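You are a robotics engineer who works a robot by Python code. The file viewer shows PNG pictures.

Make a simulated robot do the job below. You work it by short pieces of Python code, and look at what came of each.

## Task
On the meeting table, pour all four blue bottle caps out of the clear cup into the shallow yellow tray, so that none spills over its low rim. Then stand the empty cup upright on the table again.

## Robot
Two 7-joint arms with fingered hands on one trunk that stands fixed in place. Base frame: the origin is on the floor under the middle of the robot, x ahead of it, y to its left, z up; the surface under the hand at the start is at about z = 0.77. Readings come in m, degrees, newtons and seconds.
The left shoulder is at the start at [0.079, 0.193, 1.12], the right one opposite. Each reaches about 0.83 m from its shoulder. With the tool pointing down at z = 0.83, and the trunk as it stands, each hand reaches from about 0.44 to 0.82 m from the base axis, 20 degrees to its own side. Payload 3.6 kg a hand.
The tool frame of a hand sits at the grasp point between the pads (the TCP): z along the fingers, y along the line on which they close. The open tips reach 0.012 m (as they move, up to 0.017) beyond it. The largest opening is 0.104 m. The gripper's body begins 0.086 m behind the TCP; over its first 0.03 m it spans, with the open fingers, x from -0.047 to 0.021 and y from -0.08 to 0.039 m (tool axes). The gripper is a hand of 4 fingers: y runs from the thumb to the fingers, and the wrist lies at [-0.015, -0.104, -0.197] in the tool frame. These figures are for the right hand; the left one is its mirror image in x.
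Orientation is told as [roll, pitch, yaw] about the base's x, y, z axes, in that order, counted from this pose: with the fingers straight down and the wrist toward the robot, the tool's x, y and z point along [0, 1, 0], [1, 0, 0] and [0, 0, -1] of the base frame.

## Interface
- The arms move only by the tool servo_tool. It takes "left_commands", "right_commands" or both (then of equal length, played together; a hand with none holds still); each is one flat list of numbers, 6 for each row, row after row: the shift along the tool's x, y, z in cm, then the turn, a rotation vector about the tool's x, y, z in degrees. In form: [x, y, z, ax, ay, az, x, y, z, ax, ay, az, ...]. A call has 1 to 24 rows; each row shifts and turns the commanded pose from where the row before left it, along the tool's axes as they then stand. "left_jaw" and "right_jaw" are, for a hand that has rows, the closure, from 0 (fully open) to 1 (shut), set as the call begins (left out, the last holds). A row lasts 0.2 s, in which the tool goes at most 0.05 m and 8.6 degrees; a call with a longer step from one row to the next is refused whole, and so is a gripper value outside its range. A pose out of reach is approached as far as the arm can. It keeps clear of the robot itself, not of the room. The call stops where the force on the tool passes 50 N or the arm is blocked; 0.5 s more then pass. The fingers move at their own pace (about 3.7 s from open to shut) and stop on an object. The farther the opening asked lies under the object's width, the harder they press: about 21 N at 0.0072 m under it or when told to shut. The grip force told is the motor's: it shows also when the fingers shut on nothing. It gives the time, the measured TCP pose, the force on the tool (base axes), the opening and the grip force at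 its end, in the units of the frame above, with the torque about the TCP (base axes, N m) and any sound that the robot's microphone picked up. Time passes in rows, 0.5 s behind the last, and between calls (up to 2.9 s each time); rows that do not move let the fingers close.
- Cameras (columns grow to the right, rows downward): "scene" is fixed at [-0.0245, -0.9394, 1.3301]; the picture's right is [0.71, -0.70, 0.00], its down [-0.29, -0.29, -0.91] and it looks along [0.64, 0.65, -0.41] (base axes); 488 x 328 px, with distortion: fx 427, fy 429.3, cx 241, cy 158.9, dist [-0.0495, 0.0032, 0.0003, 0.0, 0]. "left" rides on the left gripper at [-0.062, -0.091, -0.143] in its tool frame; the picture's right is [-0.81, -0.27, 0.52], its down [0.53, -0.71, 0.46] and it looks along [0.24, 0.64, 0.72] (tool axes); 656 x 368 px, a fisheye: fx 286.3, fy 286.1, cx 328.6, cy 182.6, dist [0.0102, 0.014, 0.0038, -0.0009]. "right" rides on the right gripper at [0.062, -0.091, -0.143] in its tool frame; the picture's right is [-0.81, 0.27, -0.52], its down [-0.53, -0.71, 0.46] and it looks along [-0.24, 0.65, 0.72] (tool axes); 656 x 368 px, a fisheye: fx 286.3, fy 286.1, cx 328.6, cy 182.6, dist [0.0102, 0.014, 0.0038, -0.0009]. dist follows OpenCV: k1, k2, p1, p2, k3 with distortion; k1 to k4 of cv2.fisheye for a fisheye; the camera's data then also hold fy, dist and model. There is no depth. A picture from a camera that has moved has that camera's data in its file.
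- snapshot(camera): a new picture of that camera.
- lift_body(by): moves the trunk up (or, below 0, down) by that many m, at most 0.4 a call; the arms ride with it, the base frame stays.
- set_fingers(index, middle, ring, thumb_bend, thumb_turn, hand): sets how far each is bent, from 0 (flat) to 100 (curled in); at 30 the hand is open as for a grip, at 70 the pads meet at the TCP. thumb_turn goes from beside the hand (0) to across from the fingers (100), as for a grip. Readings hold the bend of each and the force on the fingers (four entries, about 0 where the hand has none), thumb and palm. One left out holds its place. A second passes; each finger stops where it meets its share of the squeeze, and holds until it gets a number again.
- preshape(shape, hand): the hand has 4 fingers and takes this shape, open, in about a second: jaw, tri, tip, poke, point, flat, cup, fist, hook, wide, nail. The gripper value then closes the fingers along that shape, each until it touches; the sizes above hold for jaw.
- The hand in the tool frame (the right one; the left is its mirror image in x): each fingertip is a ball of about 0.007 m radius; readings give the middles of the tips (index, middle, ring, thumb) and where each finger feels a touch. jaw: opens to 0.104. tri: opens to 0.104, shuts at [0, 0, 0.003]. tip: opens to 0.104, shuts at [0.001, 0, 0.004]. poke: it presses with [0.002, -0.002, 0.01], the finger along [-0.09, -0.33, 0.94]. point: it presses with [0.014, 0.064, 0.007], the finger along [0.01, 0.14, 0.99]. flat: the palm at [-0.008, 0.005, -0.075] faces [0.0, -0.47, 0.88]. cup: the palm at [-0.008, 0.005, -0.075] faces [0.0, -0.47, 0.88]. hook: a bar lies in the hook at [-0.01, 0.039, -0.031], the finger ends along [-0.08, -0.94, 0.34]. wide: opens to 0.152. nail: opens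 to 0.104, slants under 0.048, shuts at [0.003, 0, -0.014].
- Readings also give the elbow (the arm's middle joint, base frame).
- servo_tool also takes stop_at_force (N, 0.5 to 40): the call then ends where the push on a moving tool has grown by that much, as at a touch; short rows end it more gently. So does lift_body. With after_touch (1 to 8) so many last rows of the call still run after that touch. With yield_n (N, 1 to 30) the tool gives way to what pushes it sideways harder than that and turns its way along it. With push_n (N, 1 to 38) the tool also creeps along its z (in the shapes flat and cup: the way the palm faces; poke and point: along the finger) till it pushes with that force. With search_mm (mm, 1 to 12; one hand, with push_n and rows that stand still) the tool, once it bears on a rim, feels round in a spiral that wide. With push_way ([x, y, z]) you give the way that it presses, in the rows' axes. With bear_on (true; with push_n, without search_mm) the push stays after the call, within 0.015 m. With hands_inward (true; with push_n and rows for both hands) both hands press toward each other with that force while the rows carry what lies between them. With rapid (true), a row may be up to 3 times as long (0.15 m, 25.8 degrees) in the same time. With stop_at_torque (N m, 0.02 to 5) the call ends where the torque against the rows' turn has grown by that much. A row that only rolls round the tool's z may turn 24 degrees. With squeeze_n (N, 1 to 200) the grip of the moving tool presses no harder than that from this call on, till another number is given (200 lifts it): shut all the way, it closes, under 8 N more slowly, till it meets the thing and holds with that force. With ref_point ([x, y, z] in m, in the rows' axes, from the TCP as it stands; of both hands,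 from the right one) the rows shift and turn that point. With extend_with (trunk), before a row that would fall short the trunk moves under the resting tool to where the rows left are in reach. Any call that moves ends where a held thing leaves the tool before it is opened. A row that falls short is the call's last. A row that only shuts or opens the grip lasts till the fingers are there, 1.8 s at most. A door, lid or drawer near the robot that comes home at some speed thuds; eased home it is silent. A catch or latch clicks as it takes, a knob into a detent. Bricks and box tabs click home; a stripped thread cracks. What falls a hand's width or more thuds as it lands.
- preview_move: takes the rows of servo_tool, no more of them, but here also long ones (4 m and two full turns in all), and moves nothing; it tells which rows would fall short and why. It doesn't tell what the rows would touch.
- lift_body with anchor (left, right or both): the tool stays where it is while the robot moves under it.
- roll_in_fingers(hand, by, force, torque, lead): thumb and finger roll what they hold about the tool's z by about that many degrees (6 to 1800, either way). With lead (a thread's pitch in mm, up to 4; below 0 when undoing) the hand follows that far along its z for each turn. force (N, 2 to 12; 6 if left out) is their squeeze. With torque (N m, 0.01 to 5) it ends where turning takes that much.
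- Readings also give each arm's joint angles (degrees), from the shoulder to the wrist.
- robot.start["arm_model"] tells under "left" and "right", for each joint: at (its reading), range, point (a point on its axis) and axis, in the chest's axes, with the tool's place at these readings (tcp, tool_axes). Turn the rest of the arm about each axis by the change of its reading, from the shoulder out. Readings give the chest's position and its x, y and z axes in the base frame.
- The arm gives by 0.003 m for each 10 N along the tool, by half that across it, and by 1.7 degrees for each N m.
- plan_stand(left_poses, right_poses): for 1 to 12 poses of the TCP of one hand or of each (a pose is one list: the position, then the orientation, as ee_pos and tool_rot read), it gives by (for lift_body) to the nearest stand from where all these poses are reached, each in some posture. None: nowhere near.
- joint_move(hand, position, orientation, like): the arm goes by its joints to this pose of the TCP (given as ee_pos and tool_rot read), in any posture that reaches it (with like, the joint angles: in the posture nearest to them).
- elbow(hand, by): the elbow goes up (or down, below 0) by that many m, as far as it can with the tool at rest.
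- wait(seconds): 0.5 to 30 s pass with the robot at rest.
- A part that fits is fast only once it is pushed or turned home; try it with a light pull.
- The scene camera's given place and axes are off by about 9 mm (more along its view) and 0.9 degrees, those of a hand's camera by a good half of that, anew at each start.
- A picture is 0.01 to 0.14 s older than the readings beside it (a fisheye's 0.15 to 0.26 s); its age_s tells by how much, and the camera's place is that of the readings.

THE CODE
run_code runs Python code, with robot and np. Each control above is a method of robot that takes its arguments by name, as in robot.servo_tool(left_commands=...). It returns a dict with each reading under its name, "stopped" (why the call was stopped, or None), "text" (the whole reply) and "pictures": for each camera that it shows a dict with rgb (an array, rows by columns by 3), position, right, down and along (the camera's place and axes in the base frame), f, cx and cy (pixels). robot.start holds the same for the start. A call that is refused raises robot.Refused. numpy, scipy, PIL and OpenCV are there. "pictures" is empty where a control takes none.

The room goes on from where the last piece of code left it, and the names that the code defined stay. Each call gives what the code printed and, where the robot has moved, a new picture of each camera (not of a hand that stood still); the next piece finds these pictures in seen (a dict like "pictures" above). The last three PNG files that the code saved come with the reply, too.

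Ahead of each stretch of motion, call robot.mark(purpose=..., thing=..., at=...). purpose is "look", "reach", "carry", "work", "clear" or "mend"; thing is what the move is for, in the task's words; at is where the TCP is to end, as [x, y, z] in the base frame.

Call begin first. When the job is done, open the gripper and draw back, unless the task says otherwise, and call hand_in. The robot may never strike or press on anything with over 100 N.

Request:
begin()

```text
The code runs in /workdir/runs/start0.
t: 0.0
left_ee_pos: [0.4198, -0.0254, 1.1306]
left_tool_rot: [-0.1, -0.1, 0.1]
left_ft_force: [-0.3, -0.9, 0.2]
left_moment: [0.02, 0.02, -0.04]
left_finger_gap: 0.1035
left_grasp_force: 0.0
left_shape: jaw
left_bend: [30.0, 30.0, 30.0, 30.0, 97.0]
left_finger forces: [0.0, 0.0, 0.0, 0.0, 0.1, 0.0]
left_fingertips: [[-0.0061, 0.0583, 0.003], [0.0108, 0.0586, 0.004], [0.0289, 0.0602, -0.0007], [0.0001, -0.059, 0.0018]]
left_joint angles: [152.8, 20.4, -79.7, 114.4, 88.6, -99.8, 93.5]
left_elbow: [0.3331, 0.2744, 1.2803]
right_ee_pos: [0.395, -0.356, 1.1332]
right_tool_rot: [0.0, 0.0, 0.1]
right_ft_force: [-0.3, -1.1, -0.4]
right_moment: [0.04, -0.01, -0.03]
right_finger_gap: 0.1038
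right_grasp_force: 0.0
right_shape: jaw
right_bend: [30.0, 30.0, 30.0, 30.0, 97.0]
right_finger forces: [0.1, 0.1, 0.0, 0.1, 0.0, 0.1]
right_fingertips: [[0.0058, 0.0578, 0.0027], [-0.0109, 0.0593, 0.0041], [-0.0282, 0.0591, 0.0007], [-0.0002, -0.0597, 0.0016]]
right_joint angles: [91.3, 78.5, -8.1, 120.8, -91.5, 108.3, -146.4]
right_elbow: [0.15, -0.4989, 1.112]
trunk travel left (down, up): [-0.353, 0.184]
chest position: [0.0604, 0.0013, 1.1305]
chest axes: [[0.8529, 0.0003, -0.5221], [-0.0004, 1.0, 0.0], [0.5221, 0.0002, 0.8529]]
at 0 s; pictures: scene, right, left
```

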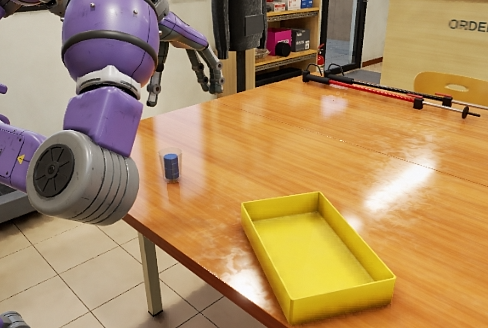

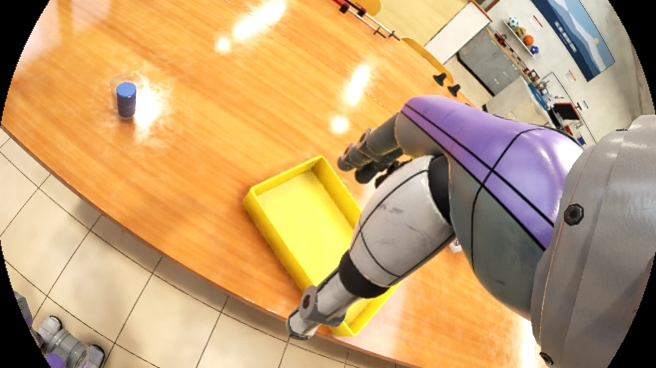

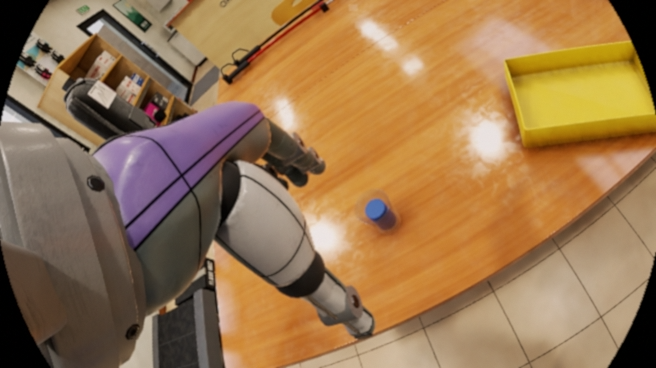

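```python
import cv2, pickle
from PIL import Image
S=robot.start
print(S.keys())
print(S['arm_model'])
for k,p in S['pictures'].items():
    print(k,{a:b for a,b in p.items() if a!='rgb'})
def crop(p,x0,y0,x1,y1,s,name):
    im=p['rgb'][y0:y1,x0:x1]
    im=cv2.resize(im,None,fx=s,fy=s,interpolation=cv2.INTER_CUBIC)
    Image.fromarray(im).save(name)
P=S['pictures']
crop(P['scene'],140,135,205,200,12,'a.png')
crop(P['right'],95,60,165,130,12,'b.png')
crop(P['left'],340,175,415,245,12,'c.png')
```

```text
dict_keys(['stopped', 'text', 't', 'left_ee_pos', 'left_tool_rot', 'left_ft_force', 'left_moment', 'left_finger_gap', 'left_grasp_force', 'left_shape', 'left_bend', 'left_finger forces', 'left_fingertips', 'left_joint angles', 'left_elbow', 'right_ee_pos', 'right_tool_rot', 'right_ft_force', 'right_moment', 'right_finger_gap', 'right_grasp_force', 'right_shape', 'right_bend', 'right_finger forces', 'right_fingertips', 'right_joint angles', 'right_elbow', 'trunk travel left (down, up)', 'chest position', 'chest axes', 'pictures', 'arm_model'])
{'left': {'at': [152.83, 20.43, -79.66, 114.36, 88.61, -99.79, 93.47], 'range': [[-66.0, 170.0], [-23.0, 147.0], [-147.0, 147.0], [2.0, 144.0], [-164.0, 164.0], [-115.0, 115.0], [-172.0, 172.0]], 'point': [[0.02, 0.1246, 0.0], [0.02, 0.1926, 0.0], [0.06, 0.2253, 0.078], [0.1534, 0.2746, 0.2714], [0.1482, 0.1822, 0.2991], [0.1131, -0.0105, 0.3008], [0.1643, -0.0105, 0.2807]], 'axis': [[0.0, -1.0, 0.0], [-0.8897, 0.0, 0.4566], [-0.4279, -0.3491, -0.8337], [0.9038, -0.1683, -0.3934], [0.1792, 0.9838, -0.0091], [-0.3665, 0.0581, -0.9286], [-0.9302, 0.0, 0.3671]], 'slides': [False, False, False, False, False, False, False], 'tcp': [0.3052, -0.0256, 0.1871], 'tool_axes': [[-0.0009, 1.0, -0.0022], [0.853, 0.0019, 0.5219], [0.5219, -0.0014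, -0.853]]}, 'right': {'at': [91.28, 78.55, -8.05, 120.82, -91.53, 108.3, -146.43], 'range': [[-66.0, 170.0], [-23.0, 147.0], [-147.0, 147.0], [2.0, 144.0], [-164.0, 164.0], [-115.0, 115.0], [-172.0, 172.0]], 'point': [[0.02, -0.1246, 0.0], [0.02, -0.1926, 0.0], [0.0386, -0.2844, 0.0004], [0.0853, -0.4976, 0.0303], [0.0917, -0.4732, 0.1237], [0.0912, -0.3702, 0.2902], [0.1423, -0.3702, 0.2701]], 'axis': [[0.0, -1.0, 0.0], [0.0223, 0.0, -0.9998], [0.1985, -0.9801, 0.0044], [-0.9733, -0.1966, 0.1183], [-0.0029, 0.5261, 0.8504], [-0.2034, 0.8324, -0.5156], [0.9305, 0.0004, -0.3663]], 'slides': [False, False, False, False, False, False, False], 'tcp': [0.2833, -0.3552, 0.1766], 'tool_axes': [[-0.0009, 1.0, -0.0012], [0.8526, 0.0014, 0.5226], [0.5226, -0.0005, -0.8526]]}}
scene {'position': array([-0.0245, -0.9394,  1.3301]), 'right': array([ 0.7101, -0.7041,  0.    ]), 'down': array([-0.2862, -0.2886, -0.9137]), 'along': array([ 0.6433,  0.6488, -0.4065]), 'f': 427.0, 'cx': 241.0, 'cy': 158.9, 'fy': 429.3, 'dist': array([-0.0495,  0.0032,  0.0003,  0.    ,  0.    ]), 'model': 'radial', 'age_s': 0.096}
right {'position': array([ 0.3036, -0.2926,  1.2785]), 'right': array([ 0.2742, -0.8111,  0.5167]), 'down': array([-0.7123, -0.5322, -0.4575]), 'along': array([ 0.6461, -0.2426, -0.7237]), 'f': 286.3, 'cx': 328.6, 'cy': 182.6, 'fy': 286.1, 'dist': array([ 0.0102,  0.014 ,  0.0038, -0.0009]), 'model': 'fisheye', 'age_s': 0.234}
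left {'position': array([ 0.3298, -0.0882,  1.2741]), 'right': array([-0.2728, -0.811 , -0.5175]), 'down': array([-0.7153,  0.5307, -0.4546]), 'along': array([ 0.6434,  0.2462, -0.7249]), 'f': 286.3, 'cx': 328.6, 'cy': 182.6, 'fy': 286.1, 'dist': array([ 0.0102,  0.014 ,  0.0038, -0.0009]), 'model': 'fisheye', 'age_s': 0.197}
at 0 s; pictures: a.png, b.png, c.png
```

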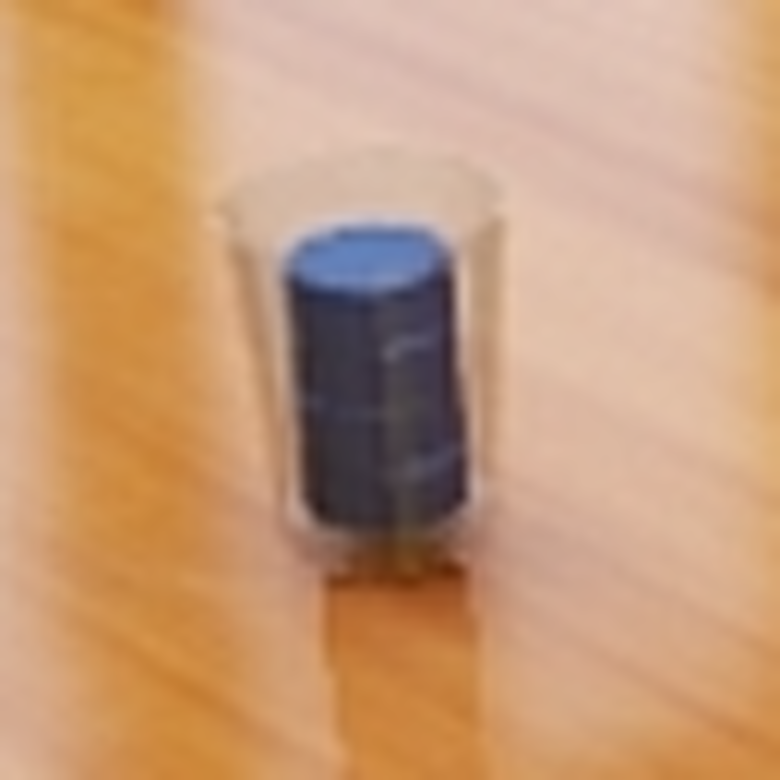

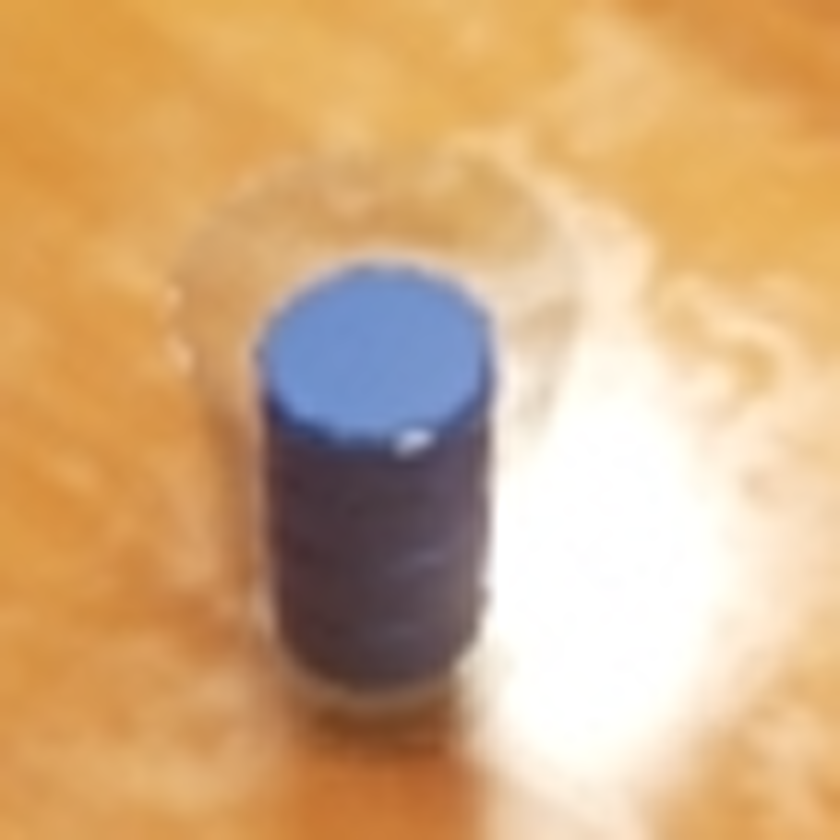

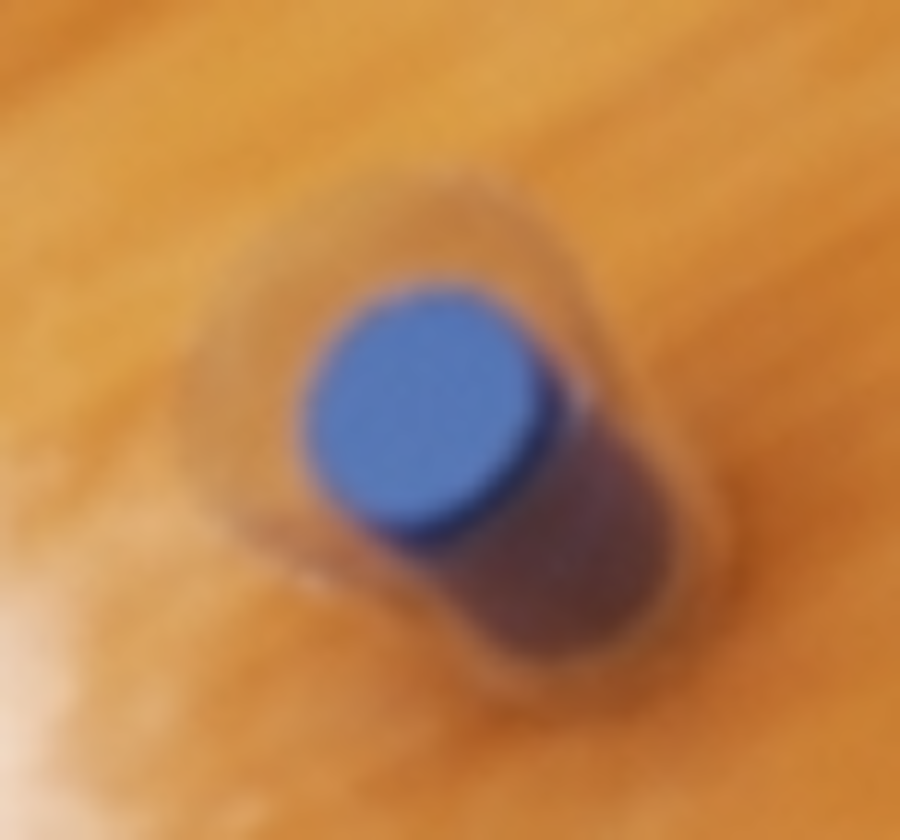

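```python
np.set_printoptions(precision=4,suppress=True,linewidth=160)
def Kof(p): return np.array([[p['f'],0,p['cx']],[0,p.get('fy',p['f']),p['cy']],[0,0,1.]])
def Rof(p): return np.array([p['right'],p['down'],p['along']],float)
def ray(p,u,v):
    pt=np.array([[[u,v]]],float)
    if p['model']=='fisheye': n=cv2.fisheye.undistortPoints(pt,Kof(p),np.array(p['dist'],float))
    else: n=cv2.undistortPoints(pt,Kof(p),np.array(p['dist'],float))
    d=Rof(p).T@np.array([n[0,0,0],n[0,0,1],1]); return np.array(p['position'],float),d/np.linalg.norm(d)
def proj(p,X):
    X=np.atleast_2d(X); c=(X-p['position'])@Rof(p).T
    if p['model']=='fisheye':
        r=np.hypot(c[:,0],c[:,1]); th=np.arctan2(r,c[:,2]); k=p['dist']
        td=th*(1+k[0]*th**2+k[1]*th**4+k[2]*th**6+k[3]*th**8)
        return np.c_[p['cx']+p['f']*td*c[:,0]/r,p['cy']+p['fy']*td*c[:,1]/r]
    return cv2.projectPoints(c.reshape(-1,1,3),np.zeros(3),np.zeros(3),Kof(p),np.array(p['dist'],float))[0].reshape(-1,2)
def tri(rs):
    A=np.zeros((3,3));b=np.zeros(3)
    for o,d in rs:
        M=np.eye(3)-np.outer(d,d);A+=M;b+=M@o
    X=np.linalg.solve(A,b)
    return X,[np.linalg.norm(np.cross(X-o,d)) for o,d in rs]
def onz(p,u,v,z):
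    o,d=ray(p,u,v);return o+d*(z-o[2])/d[2]
def cp(x0,y0,s,u,v): return (x0+(u+.5)/s-.5,y0+(v+.5)/s-.5)
top=[ray(P['scene'],*cp(140,135,12,370,260)),ray(P['right'],*cp(95,60,12,375,352)),ray(P['left'],*cp(340,175,12,420,405))]
print(tri(top),tri(top[1:]))
rim=[ray(P['scene'],*cp(140,135,12,365,205)),ray(P['right'],*cp(95,60,12,375,300)),ray(P['left'],*cp(340,175,12,385,375))]
print(tri(rim),tri(rim[1:]))
crop(P['scene'],230,180,410,328,6,'a.png')
crop(P['right'],230,140,420,350,5,'b.png')
crop(P['left'],490,30,656,160,6,'c.png')
```

```text
(array([ 0.608 , -0.0019,  0.8436]), [np.float64(0.00996934147785226), np.float64(0.01018784391592002), np.float64(0.007219501283432078)]) (array([ 0.5842, -0.0115,  0.8735]), [np.float64(0.0022927944141005437), np.float64(0.002292794414100677)])
(array([ 0.6071, -0.0023,  0.8574]), [np.float64(0.010249006326355505), np.float64(0.009502371541335937), np.float64(0.007071391051668031)]) (array([ 0.5849, -0.0108,  0.8836]), [np.float64(0.002191199002217051), np.float64(0.002191199002217214)])
at 0 s; pictures: a.png, b.png, c.png
```

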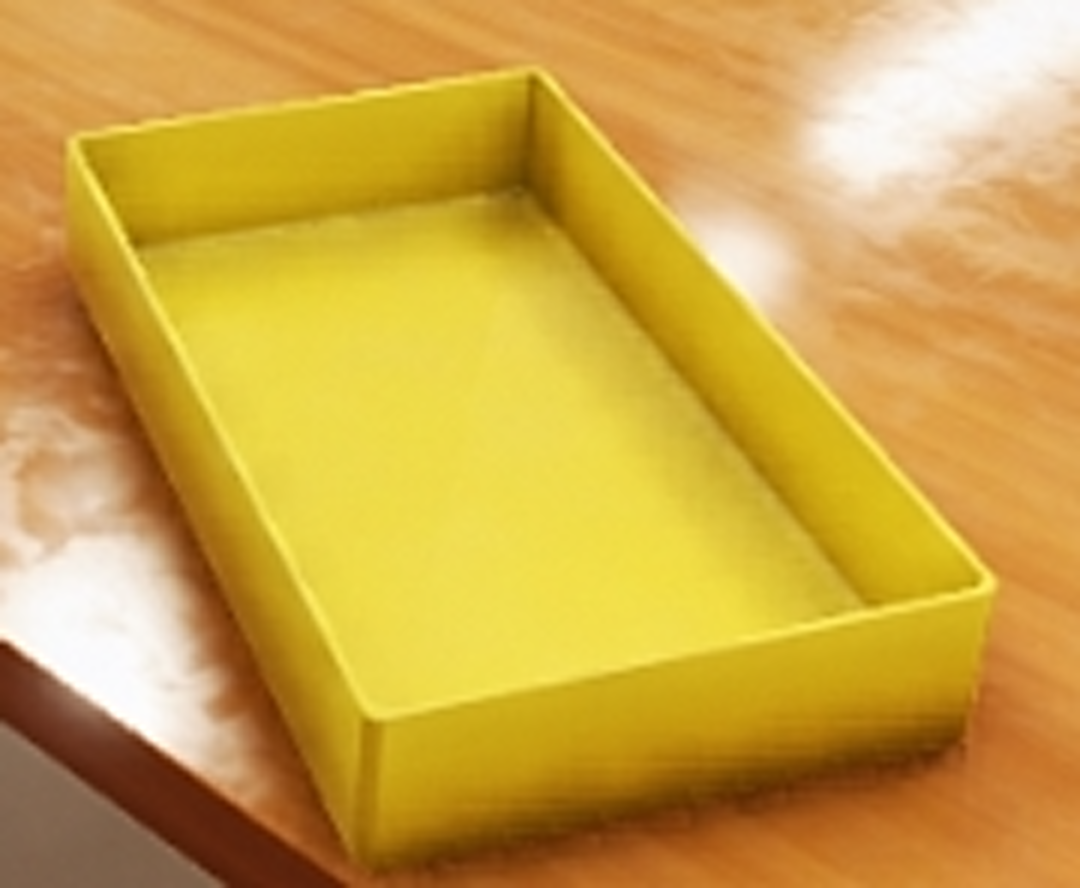

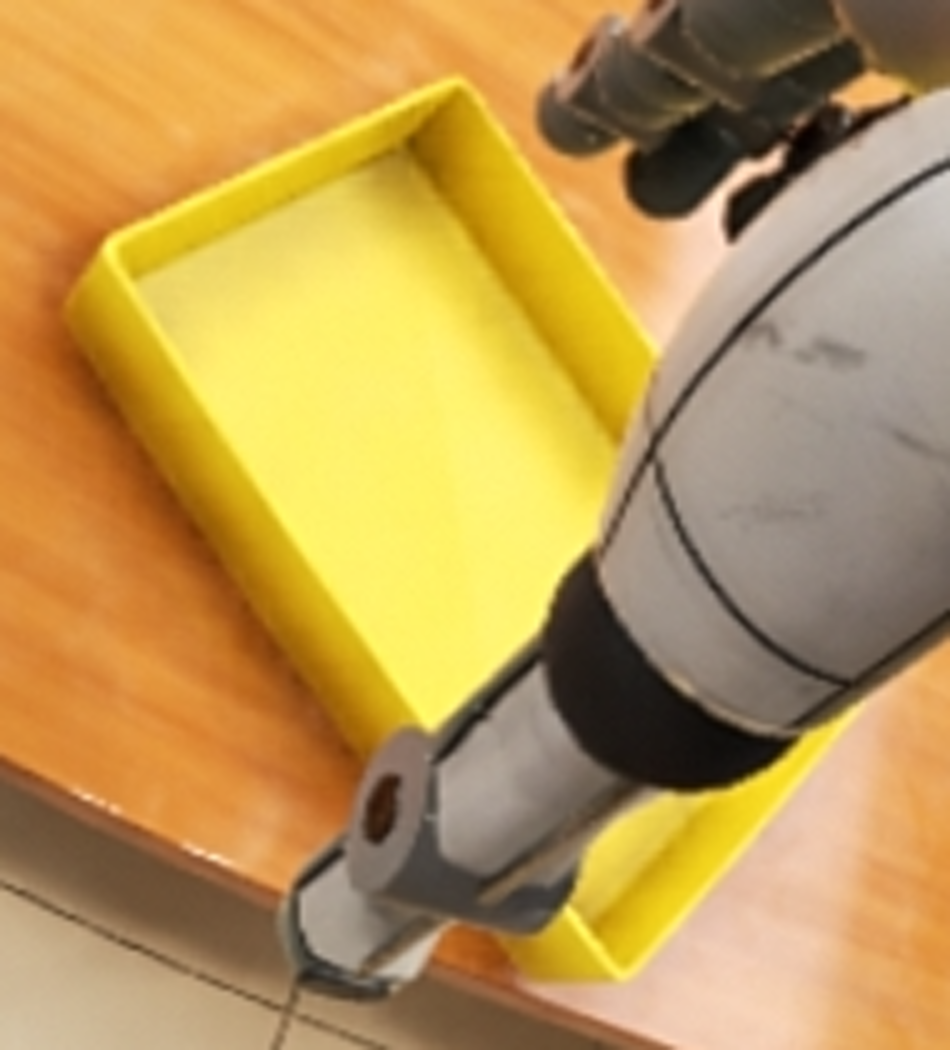

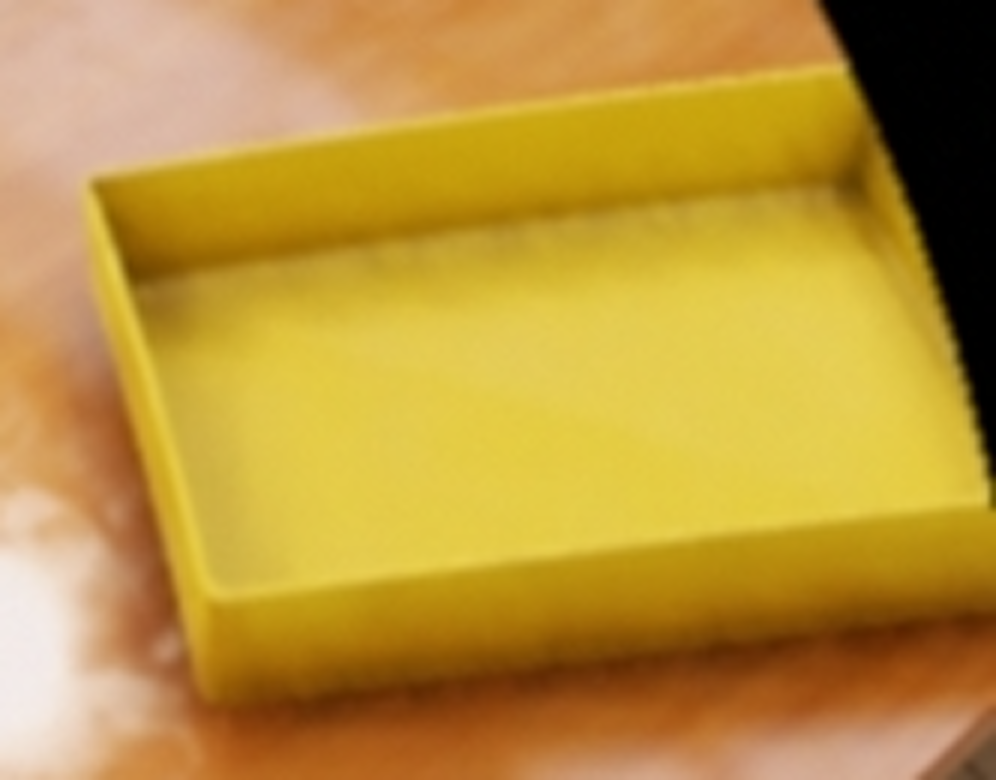

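```python
crop(P['scene'],130,30,488,140,4,'a.png')
crop(P['right'],280,0,500,110,5,'b.png')
crop(P['left'],190,0,370,120,6,'c.png')
```

```text
at 0 s; pictures: a.png, b.png, c.png
```

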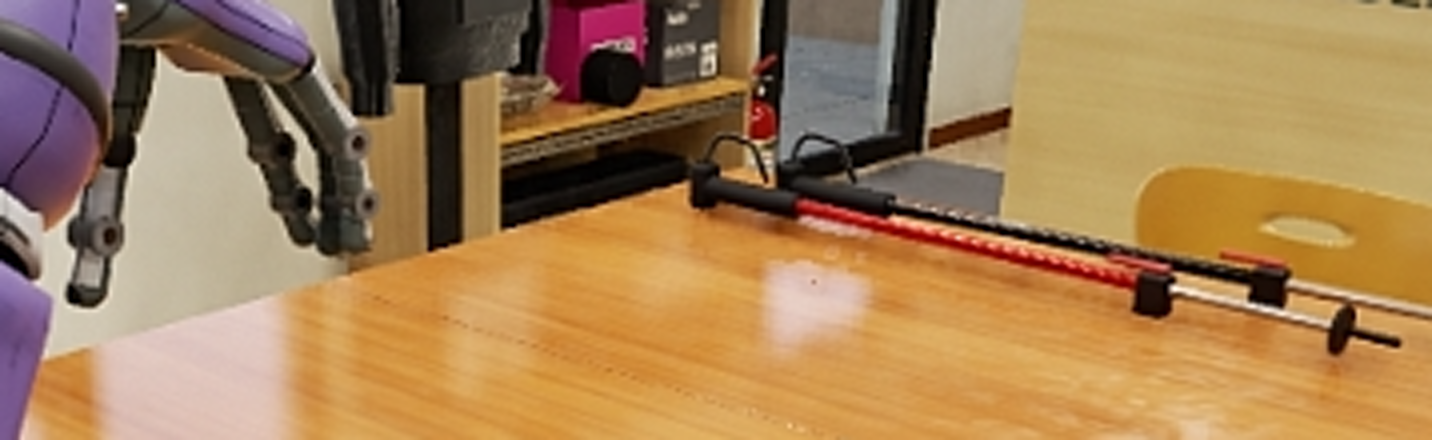

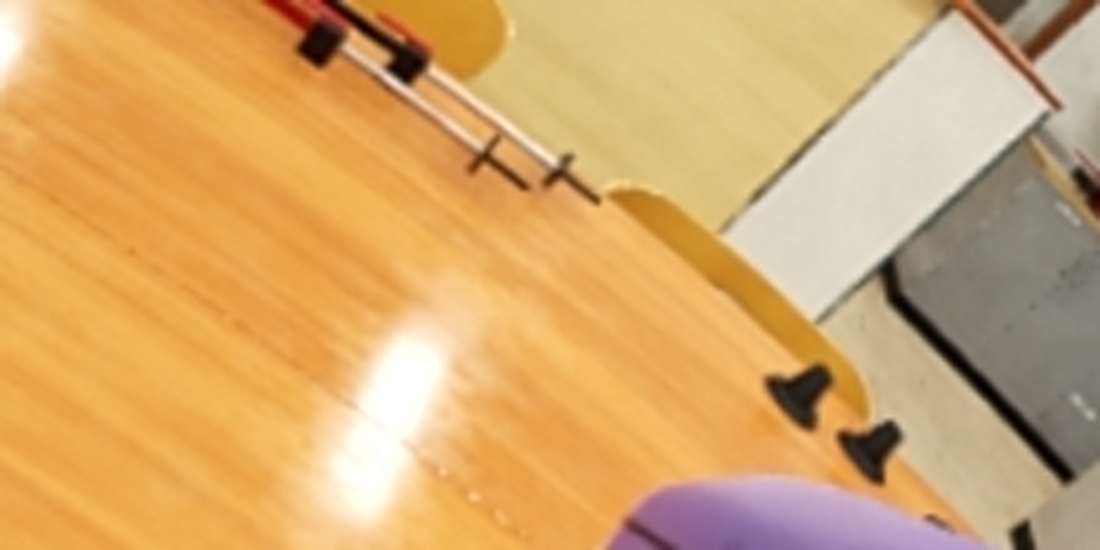

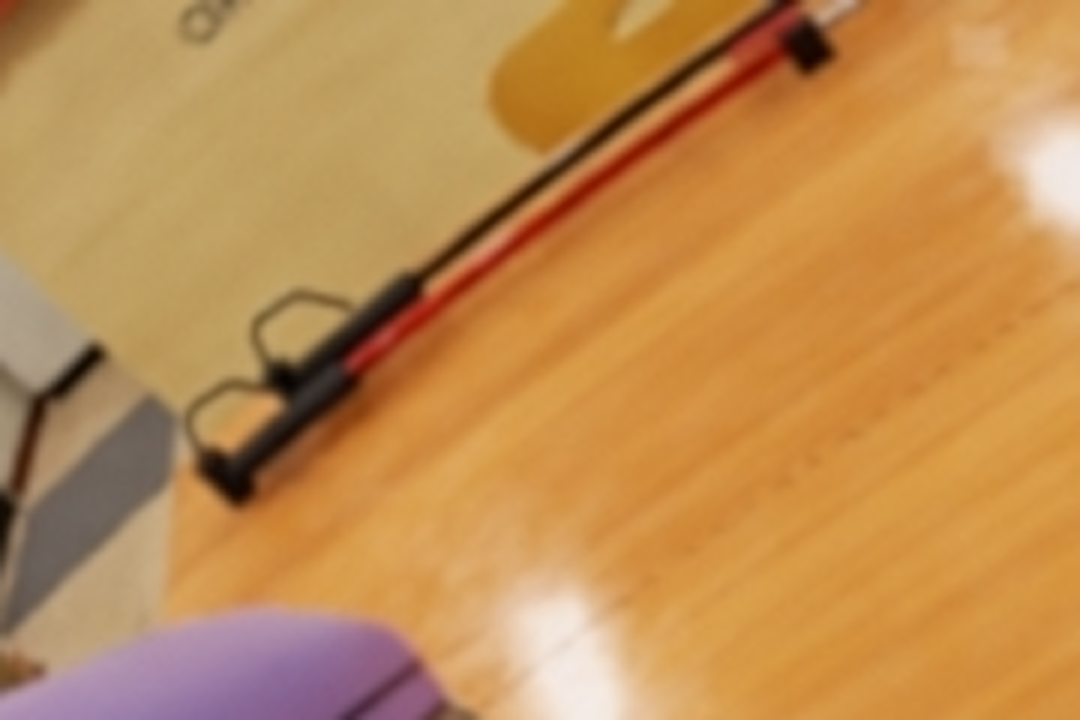

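```python
from scipy.spatial.transform import Rotation as Rot
from scipy.optimize import least_squares
R0=np.array([[0,1,0],[1,0,0],[0,0,-1.]]).T
def Rtool(rpy): return Rot.from_euler('xyz',rpy,degrees=True).as_matrix()@R0
def rpy_of(R): return Rot.from_matrix(R@R0.T).as_euler('xyz',degrees=True)
def adj(p,d):
    q=dict(p); R=Rof(p)
    q['position']=np.array(p['position'])+R.T@d[:3]
    R2=Rot.from_rotvec(d[3:]).as_matrix()@R
    q['right'],q['down'],q['along']=R2
    return q
sc=lambda u,v:cp(230,180,6,u,v); rc=lambda u,v:cp(230,140,5,u,v); lc=lambda u,v:cp(490,30,6,u,v)
s2=lambda u,v:cp(130,30,4,u,v); r2=lambda u,v:cp(280,0,5,u,v); l2=lambda u,v:cp(190,0,6,u,v)
obs={'A':{'scene':sc(75,140),'right':rc(108,243),'left':lc(213,598)},
'B':{'scene':sc(535,70),'right':rc(455,80),'left':lc(90,183)},
'C':{'scene':sc(990,582)},'D':{'scene':sc(372,718),'right':rc(622,976)},
'Bb':{'scene':sc(525,190),'right':rc(405,148),'left':lc(135,285)},
'Ab':{'right':rc(68,322),'left':lc(208,700)},'Db':{'scene':sc(368,868)},'Cb':{'scene':sc(965,742)},
'top':{'scene':cp(140,135,12,370,260),'right':cp(95,60,12,375,352),'left':cp(340,175,12,420,405)},
'clamp':{'scene':s2(1152,296),'right':r2(321,42),'left':l2(808,46)},
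'clamp2':{'scene':s2(1269,286),'right':r2(407,63)},
'ptip':{'scene':s2(1399,343),'right':r2(528,187)},
'h1':{'scene':s2(797,207),'left':l2(349,369)},'h2':{'scene':s2(893,205),'left':l2(418,282)},
'hend':{'scene':s2(704,186),'left':l2(226,477)},
'thumb':{'scene':s2(86,292)}}
free=['top','clamp','clamp2','ptip','h1','h2','hend']
X0=[tri([ray(P[c],*uv) for c,uv in obs[k].items()])[0] for k in free]
thumbW=np.array(S['left_ee_pos'])+Rtool(S['left_tool_rot'])@np.array(S['left_fingertips'][3])
print(proj(P['scene'],thumbW),obs['thumb'])
for h in ['left','right']:
    W=np.array(S[h+'_ee_pos'])+np.array(S[h+'_fingertips'])@Rtool(S[h+'_tool_rot']).T
    print(h,(proj(P['scene'],W)-[130,30]+.5)*4, proj(P[h],W))
def unpack(x):
    cams={c:adj(P[c],x[6*i:6*i+6]) for i,c in enumerate(['scene','right','left'])}
    cx,cy,a,L,W,H,zt=x[18:25]
    u=np.array([np.cos(a),np.sin(a),0]);v=np.array([np.sin(a),-np.cos(a),0]);c=np.array([cx,cy,zt]);z=np.array([0,0,1.])
    pts={'A':c+u*L/2-v*W/2+z*H,'B':c+u*L/2+v*W/2+z*H,'C':c-u*L/2+v*W/2+z*H,'D':c-u*L/2-v*W/2+z*H}
    for k in 'ACD': pts[k+'b']=pts[k]-z*H
    pts['Bb']=pts['B']-z*(H-.003)-u*.001-v*.001
    for i,k in enumerate(free): pts[k]=x[25+3*i:28+3*i]
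    pts['thumb']=thumbW
    return cams,pts
def res(x):
    cams,pts=unpack(x);r=[]
    for k,o in obs.items():
        for c,uv in o.items(): r+=list((proj(cams[c],pts[k])[0]-uv)/(0.5 if k!='thumb' else 1))
    for i,(sp,sa) in enumerate([(.006,.55),(.003,.3),(.003,.3)]):
        r+=list(x[6*i:6*i+3]/sp)+list(np.degrees(x[6*i+3:6*i+6])/sa)
    r.append((x[24]-.77)/.005)
    return np.array(r)
x0=np.r_[np.zeros(18),.55,-.45,1.2,.3,.18,.04,.77,np.ravel(X0)]
sol=least_squares(res,x0,x_scale=.01)
print(sol.cost,sol.x[:18].reshape(3,6),sol.x[18:25]);cams,pts=unpack(sol.x)
for k in pts: print(k,pts[k])
print(np.round(sol.fun,1))
cov=np.linalg.inv(sol.jac.T@sol.jac);print(np.sqrt(np.diag(cov))[18:28])
```

```text
[[71.5288 71.4034]] {'scene': (151.125, 102.625)}
left [[ -35.768   138.6757]
 [ -49.8399  136.3272]
 [ -63.7592  123.8928]
 [-231.8846  167.6134]] [[314.3177 170.139 ]
 [297.5541 182.3941]
 [275.7879 190.492 ]
 [358.1085 326.2011]]
right [[277.8377 241.1193]
 [304.5163 250.4298]
 [329.5755 250.2922]
 [ 63.7226 294.8433]] [[343.1616 172.1443]
 [359.6262 183.2131]
 [379.0074 192.9792]
 [300.0048 326.9973]]
1281.440199084916 [[-0.035  -0.0382 -0.0162  0.0024  0.0725 -0.0272]
 [-0.025   0.0046 -0.0558  0.0041  0.0459  0.0076]
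 [-0.0067  0.0441 -0.0265  0.0221  0.0383  0.0122]] [ 0.5198 -0.4412  1.0768  0.322   0.1842  0.0581  0.809 ]
A [ 0.515  -0.2557  0.8671]
B [ 0.6772 -0.3431  0.8671]
C [ 0.5245 -0.6266  0.8671]
D [ 0.3623 -0.5392  0.8671]
Ab [ 0.515  -0.2557  0.809 ]
Cb [ 0.5245 -0.6266  0.809 ]
Db [ 0.3623 -0.5392  0.809 ]
Bb [ 0.6759 -0.3435  0.812 ]
top [0.5044 0.0207 0.922 ]
clamp [ 1.5722 -0.1284  0.8364]
clamp2 [ 1.6867 -0.198   0.8324]
ptip [ 1.5985 -0.3632  0.8302]
h1 [1.5268 0.2878 0.8732]
h2 [1.6244 0.2238 0.8633]
hend [1.5053 0.4104 0.8828]
thumb [ 0.3608 -0.0254  1.1287]
[  8.1   4.8  -2.4   0.5   2.    0.9   2.3   3.2   1.1  -0.8   0.6  -5.5  -6.   -0.2   1.7  -1.6   3.3   6.2   4.2   3.1  -1.6  -1.7  -7.5  -0.2  -2.1  -4.9
   3.5   5.6   3.2   0.4  -3.9  -2.6   7.4  -4.9  -1.8   1.2   0.6   3.   -0.2   0.1   0.3   0.5  -0.5  -0.1  -0.1   0.6   0.5  -0.6  -0.    0.1   0.1  -0.1
  -0.1   0.4  -0.2  -0.3  -0.3   1.3  -0.9  -1.1  -0.2   1.1  -0.7  -0.8 -29.6  -8.6  -5.8  -6.4  -2.7   0.2   7.6  -2.8  -8.3   1.5 -18.6   0.8   8.8   1.5
  -2.2  14.7  -8.8   4.2   7.3   2.3   7.8]
[0.0029 0.0026 0.0038 0.0022 0.0014 0.0008 0.0031 0.003  0.0033 0.0033]
at 0 s; pictures: none, as the robot has not moved
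```

```python
thumbW=np.array(S['right_ee_pos'])+Rtool(S['right_tool_rot'])@np.array(S['right_fingertips'][3])
sol=least_squares(res,x0,x_scale=.01)
print(sol.cost,sol.x[:18].reshape(3,6),sol.x[18:25]);cams,pts=unpack(sol.x)
for k in pts: print(k,pts[k])
print(np.round(sol.fun,1))
cov=np.linalg.inv(sol.jac.T@sol.jac);print(np.sqrt(np.diag(cov))[18:28])
```

```text
67.94939484506703 [[-0.0054  0.0001  0.0023  0.003   0.0071 -0.0094]
 [ 0.0015  0.0014  0.0022  0.0123  0.0032 -0.0057]
 [-0.0022  0.0002 -0.0017  0.0031  0.0142  0.0029]] [ 0.5837 -0.5033  1.0464  0.3292  0.1945  0.0584  0.7686]
A [ 0.5819 -0.3121  0.827 ]
B [ 0.7503 -0.4095  0.827 ]
C [ 0.5855 -0.6945  0.827 ]
D [ 0.4171 -0.5971  0.827 ]
Ab [ 0.5819 -0.3121  0.7686]
Cb [ 0.5855 -0.6945  0.7686]
Db [ 0.4171 -0.5971  0.7686]
Bb [ 0.7489 -0.4099  0.7716]
top [0.6061 0.0041 0.841 ]
clamp [ 1.7603 -0.2062  0.7879]
clamp2 [ 1.8656 -0.2903  0.793 ]
ptip [ 1.7479 -0.4643  0.7977]
h1 [1.7891 0.2777 0.7974]
h2 [1.883  0.1962 0.7937]
hend [1.7951 0.4309 0.797 ]
thumb [ 0.3353 -0.3563  1.1316]
[-0.1 -0.4  0.3  1.7  1.4 -1.1  0.3  1.1  2.   1.8  2.4 -0.6  0.1  1.5  0.9 -1.7 -0.1  1.1  0.3  0.8 -1.  -0.4 -6.9  1.7 -0.8 -4.5  2.3  0.9 -0.5  0.6 -0.7
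 -1.2 -0.8  0.   0.6  0.4 -0.4 -0.2  0.3 -0.4 -1.1  0.1  0.4 -0.4 -0.   0.1  0.1 -0.1  0.1 -0.5 -0.5  0.5  0.2 -0.6  0.4  0.5 -0.2  0.8 -0.5 -0.7 -0.   0.
 -0.  -0.  -0.1 -0.  -0.9  0.   0.4  0.3  0.7 -1.   0.5  0.5  0.7  2.3  0.6 -1.1 -0.7  0.1 -0.6  0.6  2.7  0.5 -0.3]
[0.0029 0.0026 0.0039 0.0022 0.0015 0.0008 0.0029 0.0036 0.0035 0.0037]
at 0 s; pictures: none, as the robot has not moved
```

```python
def unpack(x):
    cams={c:adj(P[c],x[6*i:6*i+6]) for i,c in enumerate(['scene','right','left'])}
    cx,cy,a,L,W,H,zt=x[18:25]; tp,fl=x[-2:]
    u=np.array([np.cos(a),np.sin(a),0]);v=np.array([np.sin(a),-np.cos(a),0]);c=np.array([cx,cy,zt]);z=np.array([0,0,1.])
    pts={}
    for k,(su,sv) in dict(A=(1,-1),B=(1,1),C=(-1,1),D=(-1,-1)).items():
        pts[k]=c+su*u*L/2+sv*v*W/2+z*H
        pts[k+'b']=c+su*u*(L/2-tp)+sv*v*(W/2-tp)
    pts['Bb']=pts['Bb']+z*fl-u*.002-v*.002
    for i,k in enumerate(free): pts[k]=x[25+3*i:28+3*i]
    pts['thumb']=thumbW
    return cams,pts
def res2(x): return np.r_[res(x),x[-2]/.01,(x[-1]-.004)/.004]
sol=least_squares(res2,np.r_[sol.x[:46],0,.003],x_scale=.01,loss='soft_l1',f_scale=1.5)
print(sol.cost,sol.x[:18].reshape(3,6),sol.x[18:25],sol.x[-2:]);cams,pts=unpack(sol.x)
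for k in pts: print(k,pts[k])
print(np.round(sol.fun,1))
def circ(c,r,n=60,R=np.eye(3)):
    t=np.linspace(0,2*np.pi,n);return np.array(c)+np.c_[r*np.cos(t),r*np.sin(t),0*t]@R.T
def over(p,curves,x0,y0,x1,y1,s,name,dots=True):
    im=np.ascontiguousarray(cv2.resize(p['rgb'][y0:y1,x0:x1],None,fx=s,fy=s,interpolation=cv2.INTER_CUBIC))
    for C in curves:
        uv=(proj(p,C)-[x0,y0]+.5)*s-.5
        for a in uv: cv2.circle(im,(int(round(a[0])),int(round(a[1]))),2,(0,255,0),-1)
    Image.fromarray(im).save(name)
t=pts['top'];zt=sol.x[24]
cv=[circ(t,.018),circ([t[0],t[1],zt+.087],.031),circ([t[0],t[1],zt],.022)]
over(cams['scene'],cv,140,135,205,200,12,'a.png')
over(cams['right'],cv,95,60,165,130,12,'b.png')
over(cams['left'],cv,340,175,415,245,12,'c.png')
```

```text
31.492680356210325 [[-0.0025  0.0005  0.0025  0.002   0.0108 -0.0091]
 [ 0.0009  0.0015  0.0014  0.0142  0.001  -0.0039]
 [-0.0016  0.0011 -0.0014  0.0001  0.0104  0.0017]] [ 0.5827 -0.5035  1.0491  0.3291  0.1947  0.0594  0.7688] [0.0014 0.0074]
A [ 0.5802 -0.3123  0.8283]
Ab [ 0.5807 -0.3142  0.7688]
B [ 0.7491 -0.4094  0.8283]
Bb [ 0.7444 -0.4106  0.7763]
C [ 0.5851 -0.6947  0.8283]
Cb [ 0.5846 -0.6928  0.7688]
D [ 0.4162 -0.5976  0.8283]
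Db [ 0.4181 -0.5971  0.7688]
top [0.6029 0.0009 0.8439]
clamp [ 1.7358 -0.2106  0.7952]
clamp2 [ 1.8429 -0.2924  0.7991]
ptip [ 1.7294 -0.4642  0.8032]
h1 [1.7553 0.2619 0.8074]
h2 [1.8479 0.1821 0.8036]
hend [1.757  0.4097 0.8083]
thumb [ 0.3353 -0.3563  1.1316]
[-0.3 -0.3 -0.3  1.2 -0.  -0.8  0.6  1.1  1.6  0.7  0.  -0.4  0.7  1.5  0.5 -1.4 -0.2  0.5 -0.1 -0.2 -0.5 -0.6 -7.2  0.9  0.  -4.1  2.   0.6  0.1  0.5 -2.4
 -0.8 -0.3 -0.1  0.5 -0.  -0.   0.3  0.2 -0.3 -0.6  0.1  0.2 -0.1 -0.1  0.3  0.2 -0.3  0.1 -0.5 -0.4  0.5  0.1 -0.5  0.3  0.4 -0.2  0.9 -0.5 -0.8 -0.   0.1
 -0.1 -0.1 -0.2  0.2 -0.4  0.1  0.4  0.2  1.1 -0.9  0.3  0.5  0.5  2.7  0.2 -0.8 -0.5  0.4 -0.5  0.   2.   0.3 -0.2  0.1  0.9]
at 0 s; pictures: a.png, b.png, c.png
```

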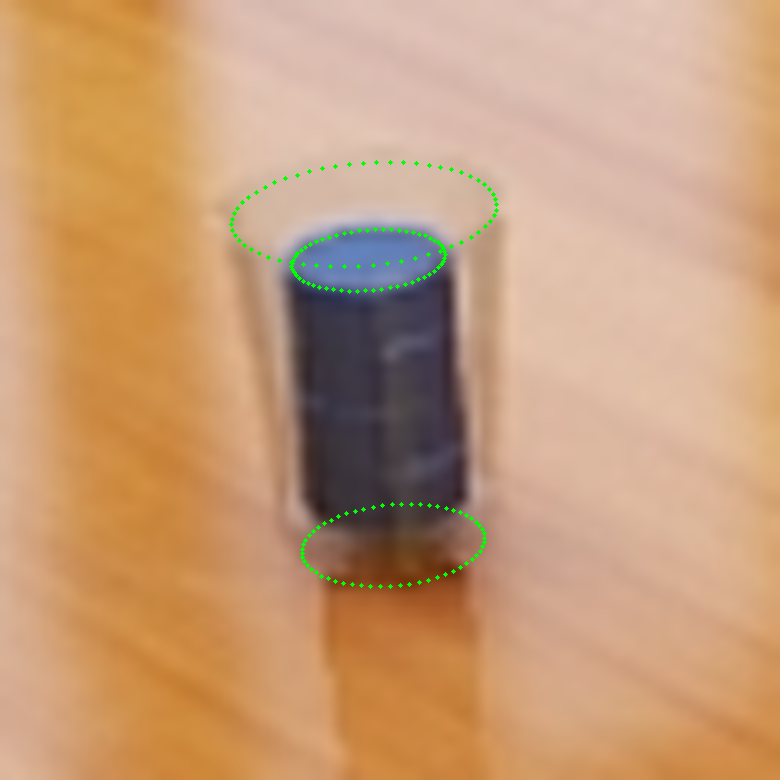

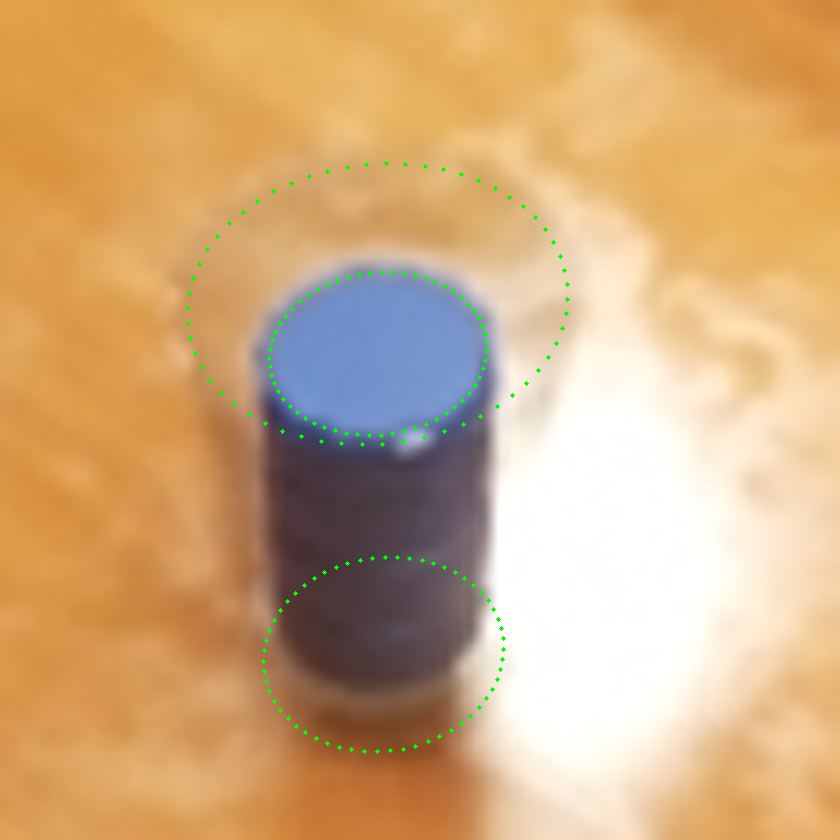

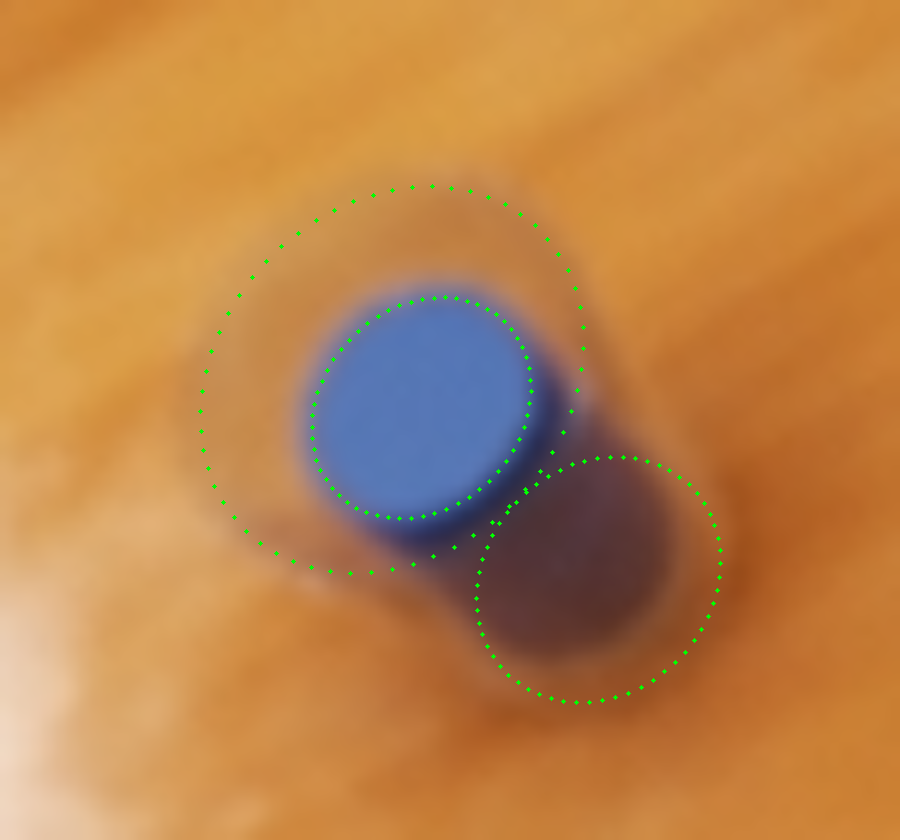

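```python
for uv in [(140,222),(200,267),(270,316),(141,121)]: print('edge',onz(cams['scene'],*uv,.77))
AM=S['arm_model']['right']
Cp=np.array(S['chest position']);Ca=np.array(S['chest axes']).T
def fk(q,Cp=Cp,Ca=Ca):
    R=np.eye(3);t=np.zeros(3);pp=[];ax=[]
    for i in range(7):
        a=np.array(AM['axis'][i]);a=a/np.linalg.norm(a);p=np.array(AM['point'][i])
        pp.append(Cp+Ca@(R@p+t));ax.append(Ca@R@a)
        Ri=Rot.from_rotvec(a*np.radians(q[i]-AM['at'][i])).as_matrix()
        t=R@(p-Ri@p)+t;R=R@Ri
    return Cp+Ca@(R@np.array(AM['tcp'])+t),Ca@R@np.array(AM['tool_axes']).T,np.array(pp),np.array(ax)
q0=np.array(S['right_joint angles']);print(fk(q0)[:3])
lim=np.array(AM['range'])
def ik(p,R,qi,w=1e-4):
    def f(q):
        a,b,_,_=fk(q)
        return np.r_[a-p,.2*Rot.from_matrix(b@R.T).as_rotvec(),w*np.radians(q-qi)*10]
    s=least_squares(f,np.clip(qi,lim[:,0]+2.1,lim[:,1]-2.1),bounds=(lim[:,0]+2,lim[:,1]-2))
    return s.x,np.linalg.norm(s.fun[:6])
def rows_of(p0,R0_,poses):
    rows=[];p=np.array(p0);R=R0_
    for pn,Rn in poses:
        rows.append(np.r_[R.T@(pn-p)*100,Rot.from_matrix(R.T@Rn).as_rotvec(degrees=True)]);p,R=pn,Rn
    return np.array(rows)
def interp(a,b,n):
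    rv=Rot.from_matrix(a[1].T@b[1]).as_rotvec()
    return [(a[0]+(b[0]-a[0])*s,a[1]@Rot.from_rotvec(rv*s).as_matrix()) for s in np.arange(1,n+1)/n]
start=(np.array(S['right_ee_pos']),Rtool(S['right_tool_rot']))
for yaw in [-15,-30,-45,-60]:
    G=(np.array([.602,.002,.83]),Rtool([70,0,yaw]))
    pre=(G[0]-G[1][:,2]*.09,G[1]);up=(G[0]+[0,-.05,.1],G[1])
    T1=(np.array([.56,-.5,.92]),Rtool([30,0,-30]));T2=(np.array([.55,-.55,.87]),Rtool([-20,0,-30]));T3=(np.array([.56,-.54,.86]),Rtool([-60,0,-30]))
    way=[start,pre,G,up,T1,T2,T3];q=q0.copy();print('yaw',yaw)
    for a,b in zip(way[:-1],way[1:]):
        for ps in interp(a,b,8): q,e=ik(*ps,q)
        print(np.round(q),round(e,4),fk(q)[2][3],fk(q)[2][5])
    r=robot.preview_move(right_commands=rows_of(*start,way[1:]).ravel().tolist());print(r['text'])
```

```text
edge [ 0.4118 -0.129   0.77  ]
edge [ 0.4061 -0.3653  0.77  ]
edge [ 0.4065 -0.5588  0.77  ]
edge [0.8245 0.5195 0.77  ]
(array([ 0.3945, -0.3535,  1.133 ]), array([[-0.0024,  1.    , -0.0003],
       [ 1.    ,  0.0024,  0.0006],
       [ 0.0006, -0.0003, -1.    ]]), array([[ 0.0775, -0.1233,  1.1201],
       [ 0.0775, -0.1913,  1.1201],
       [ 0.0937, -0.2831,  1.1107],
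       [ 0.1494, -0.4962,  1.1117],
       [ 0.2037, -0.4718,  1.188 ],
       [ 0.2901, -0.3688,  1.3303],
       [ 0.3232, -0.3687,  1.2864]]))
yaw -15
[  42.   21.  -10.  105. -125.   42. -132.] 0.0 [ 0.1579 -0.2981  0.8366] [ 0.4299 -0.2366  0.9142]
[  45.    9.  -16.   96. -136.   38. -132.] 0.0 [ 0.1793 -0.2345  0.8268] [ 0.4518 -0.1549  0.8834]
[  51.   15.  -10.  108. -135.   53. -123.] 0.0 [ 0.2057 -0.2675  0.8444] [ 0.4518 -0.2049  0.9834]
[  51.   57.   12.   83. -116.   71. -153.] 0.0 [ 0.1599 -0.4567  0.9752] [ 0.4138 -0.5444  1.0833]
[  68.   58.  -20.   83. -154.   83. -155.] 0.0 [ 0.2042 -0.4492  0.995 ] [ 0.4863 -0.4515  1.0605]
[ 103.   52.  -88.   72. -162.   93. -143.] 0.0 [ 0.2825 -0.4183  1.0517] [ 0.5512 -0.3463  0.9716]
every row is in reach
right fingertips at the last pose, as now bent (base frame): [[0.611, -0.568, 0.854], [0.607, -0.577, 0.868], [0.605, -0.581, 0.885], [0.509, -0.511, 0.859]]
yaw -30
[  32.   11.   -9.  118. -158.   42. -111.] 0.0 [ 0.1101 -0.2475  0.8135] [ 0.374  -0.184   0.9142]
[  37.  -11.   -5.  103. -162.   39. -130.] 0.0 [ 0.135  -0.1309  0.818 ] [ 0.4163 -0.1107  0.8834]
[  44.   -8.    0.  116. -161.   60. -126.] 0.0 [ 0.1741 -0.1454  0.8255] [ 0.4163 -0.1607  0.9834]
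[  58.   44.   24.   83. -130.   84. -162.] 0.0 [ 0.1995 -0.4151  0.9377] [ 0.4138 -0.5444  1.0833]
[  65.   50.   -8.   83. -162.   86. -163.] 0.0 [ 0.2135 -0.428   0.9662] [ 0.4863 -0.4515  1.0605]
[ 103.   52.  -88.   72. -162.   93. -143.] 0.0 [ 0.2825 -0.4183  1.0517] [ 0.5512 -0.3463  0.9716]
every row is in reach
right fingertips at the last pose, as now bent (base frame): [[0.611, -0.568, 0.854], [0.607, -0.576, 0.868], [0.605, -0.581, 0.885], [0.509, -0.511, 0.859]]
yaw -45
[  23.  -21.    3.  122. -162.   40. -139.] 0.0197 [ 0.0608 -0.0811  0.8272] [ 0.3353 -0.1404  0.8973]
[  32.  -21.    1.  101. -162.   27. -140.] 0.0308 [ 0.1101 -0.0797  0.829 ] [ 0.3981 -0.0914  0.856 ]
[  39.  -21.    7.  117. -162.   50. -137.] 0.0375 [ 0.1447 -0.0827  0.8338] [ 0.4001 -0.1501  0.9524]
[  50.   61.    9.   83. -112.   68. -151.] 0.0 [ 0.1517 -0.4659  0.9886] [ 0.4138 -0.5444  1.0833]
[  69.   59.  -23.   83. -152.   82. -153.] 0.0 [ 0.2027 -0.4533  1.0021] [ 0.4863 -0.4515  1.0605]
[ 103.   52.  -88.   72. -162.   93. -143.] 0.0 [ 0.2825 -0.4183  1.0517] [ 0.5512 -0.3463  0.9716]
right hand would fall short: row 1, 2, 3, 4 (row 1: joint 4, 5 at its end (1 is at the shoulder); short by 0.118 m and 22.0 degrees; another posture of the arm reaches the last pose; with extend_with the robot looks for a place from which the rows are in reach)
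right fingertips at the last pose, as now bent (base frame): [[0.611, -0.568, 0.854], [0.607, -0.577, 0.868], [0.605, -0.581, 0.885], [0.509, -0.511, 0.859]]
yaw -60
[ 130.    5. -145.  122. -162.  103.   49.] 0.0023 [ 0.3898 -0.2025  1.144 ] [ 0.3118 -0.0422  0.9159]
[ 125.   -0. -144.  100. -161.   89.   44.] 0.0 [ 0.3903 -0.1722  1.1181] [ 0.3848 -0.0028  0.8834]
[ 143.   11. -143.  117. -159.   86.   41.] 0.0 [ 0.3748 -0.2319  1.2106] [ 0.3848 -0.0528  0.9834]
[  54.   79.  -18.   83.  -93.   48. -146.] 0.0 [ 0.1286 -0.4963  1.0694] [ 0.4138 -0.5444  1.0833]
[  77.   65.  -38.   83. -145.   78. -147.] 0.0 [ 0.1985 -0.4668  1.0323] [ 0.4863 -0.4515  1.0605]
[ 103.   52.  -88.   72. -162.   93. -143.] 0.0 [ 0.2825 -0.4183  1.0517] [ 0.5512 -0.3463  0.9716]
right hand would fall short: row 1, 2, 3, 4 (row 1: joint 4 at its end (1 is at the shoulder); short by 0.284 m and 58.0 degrees; another posture of the arm reaches the last pose; with extend_with the robot looks for a place from which the rows are in reach)
right fingertips at the last pose, as now bent (base frame): [[0.611, -0.568, 0.854], [0.607, -0.576, 0.868], [0.605, -0.581, 0.885], [0.509, -0.511, 0.859]]
at 0 s; pictures: scene
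```

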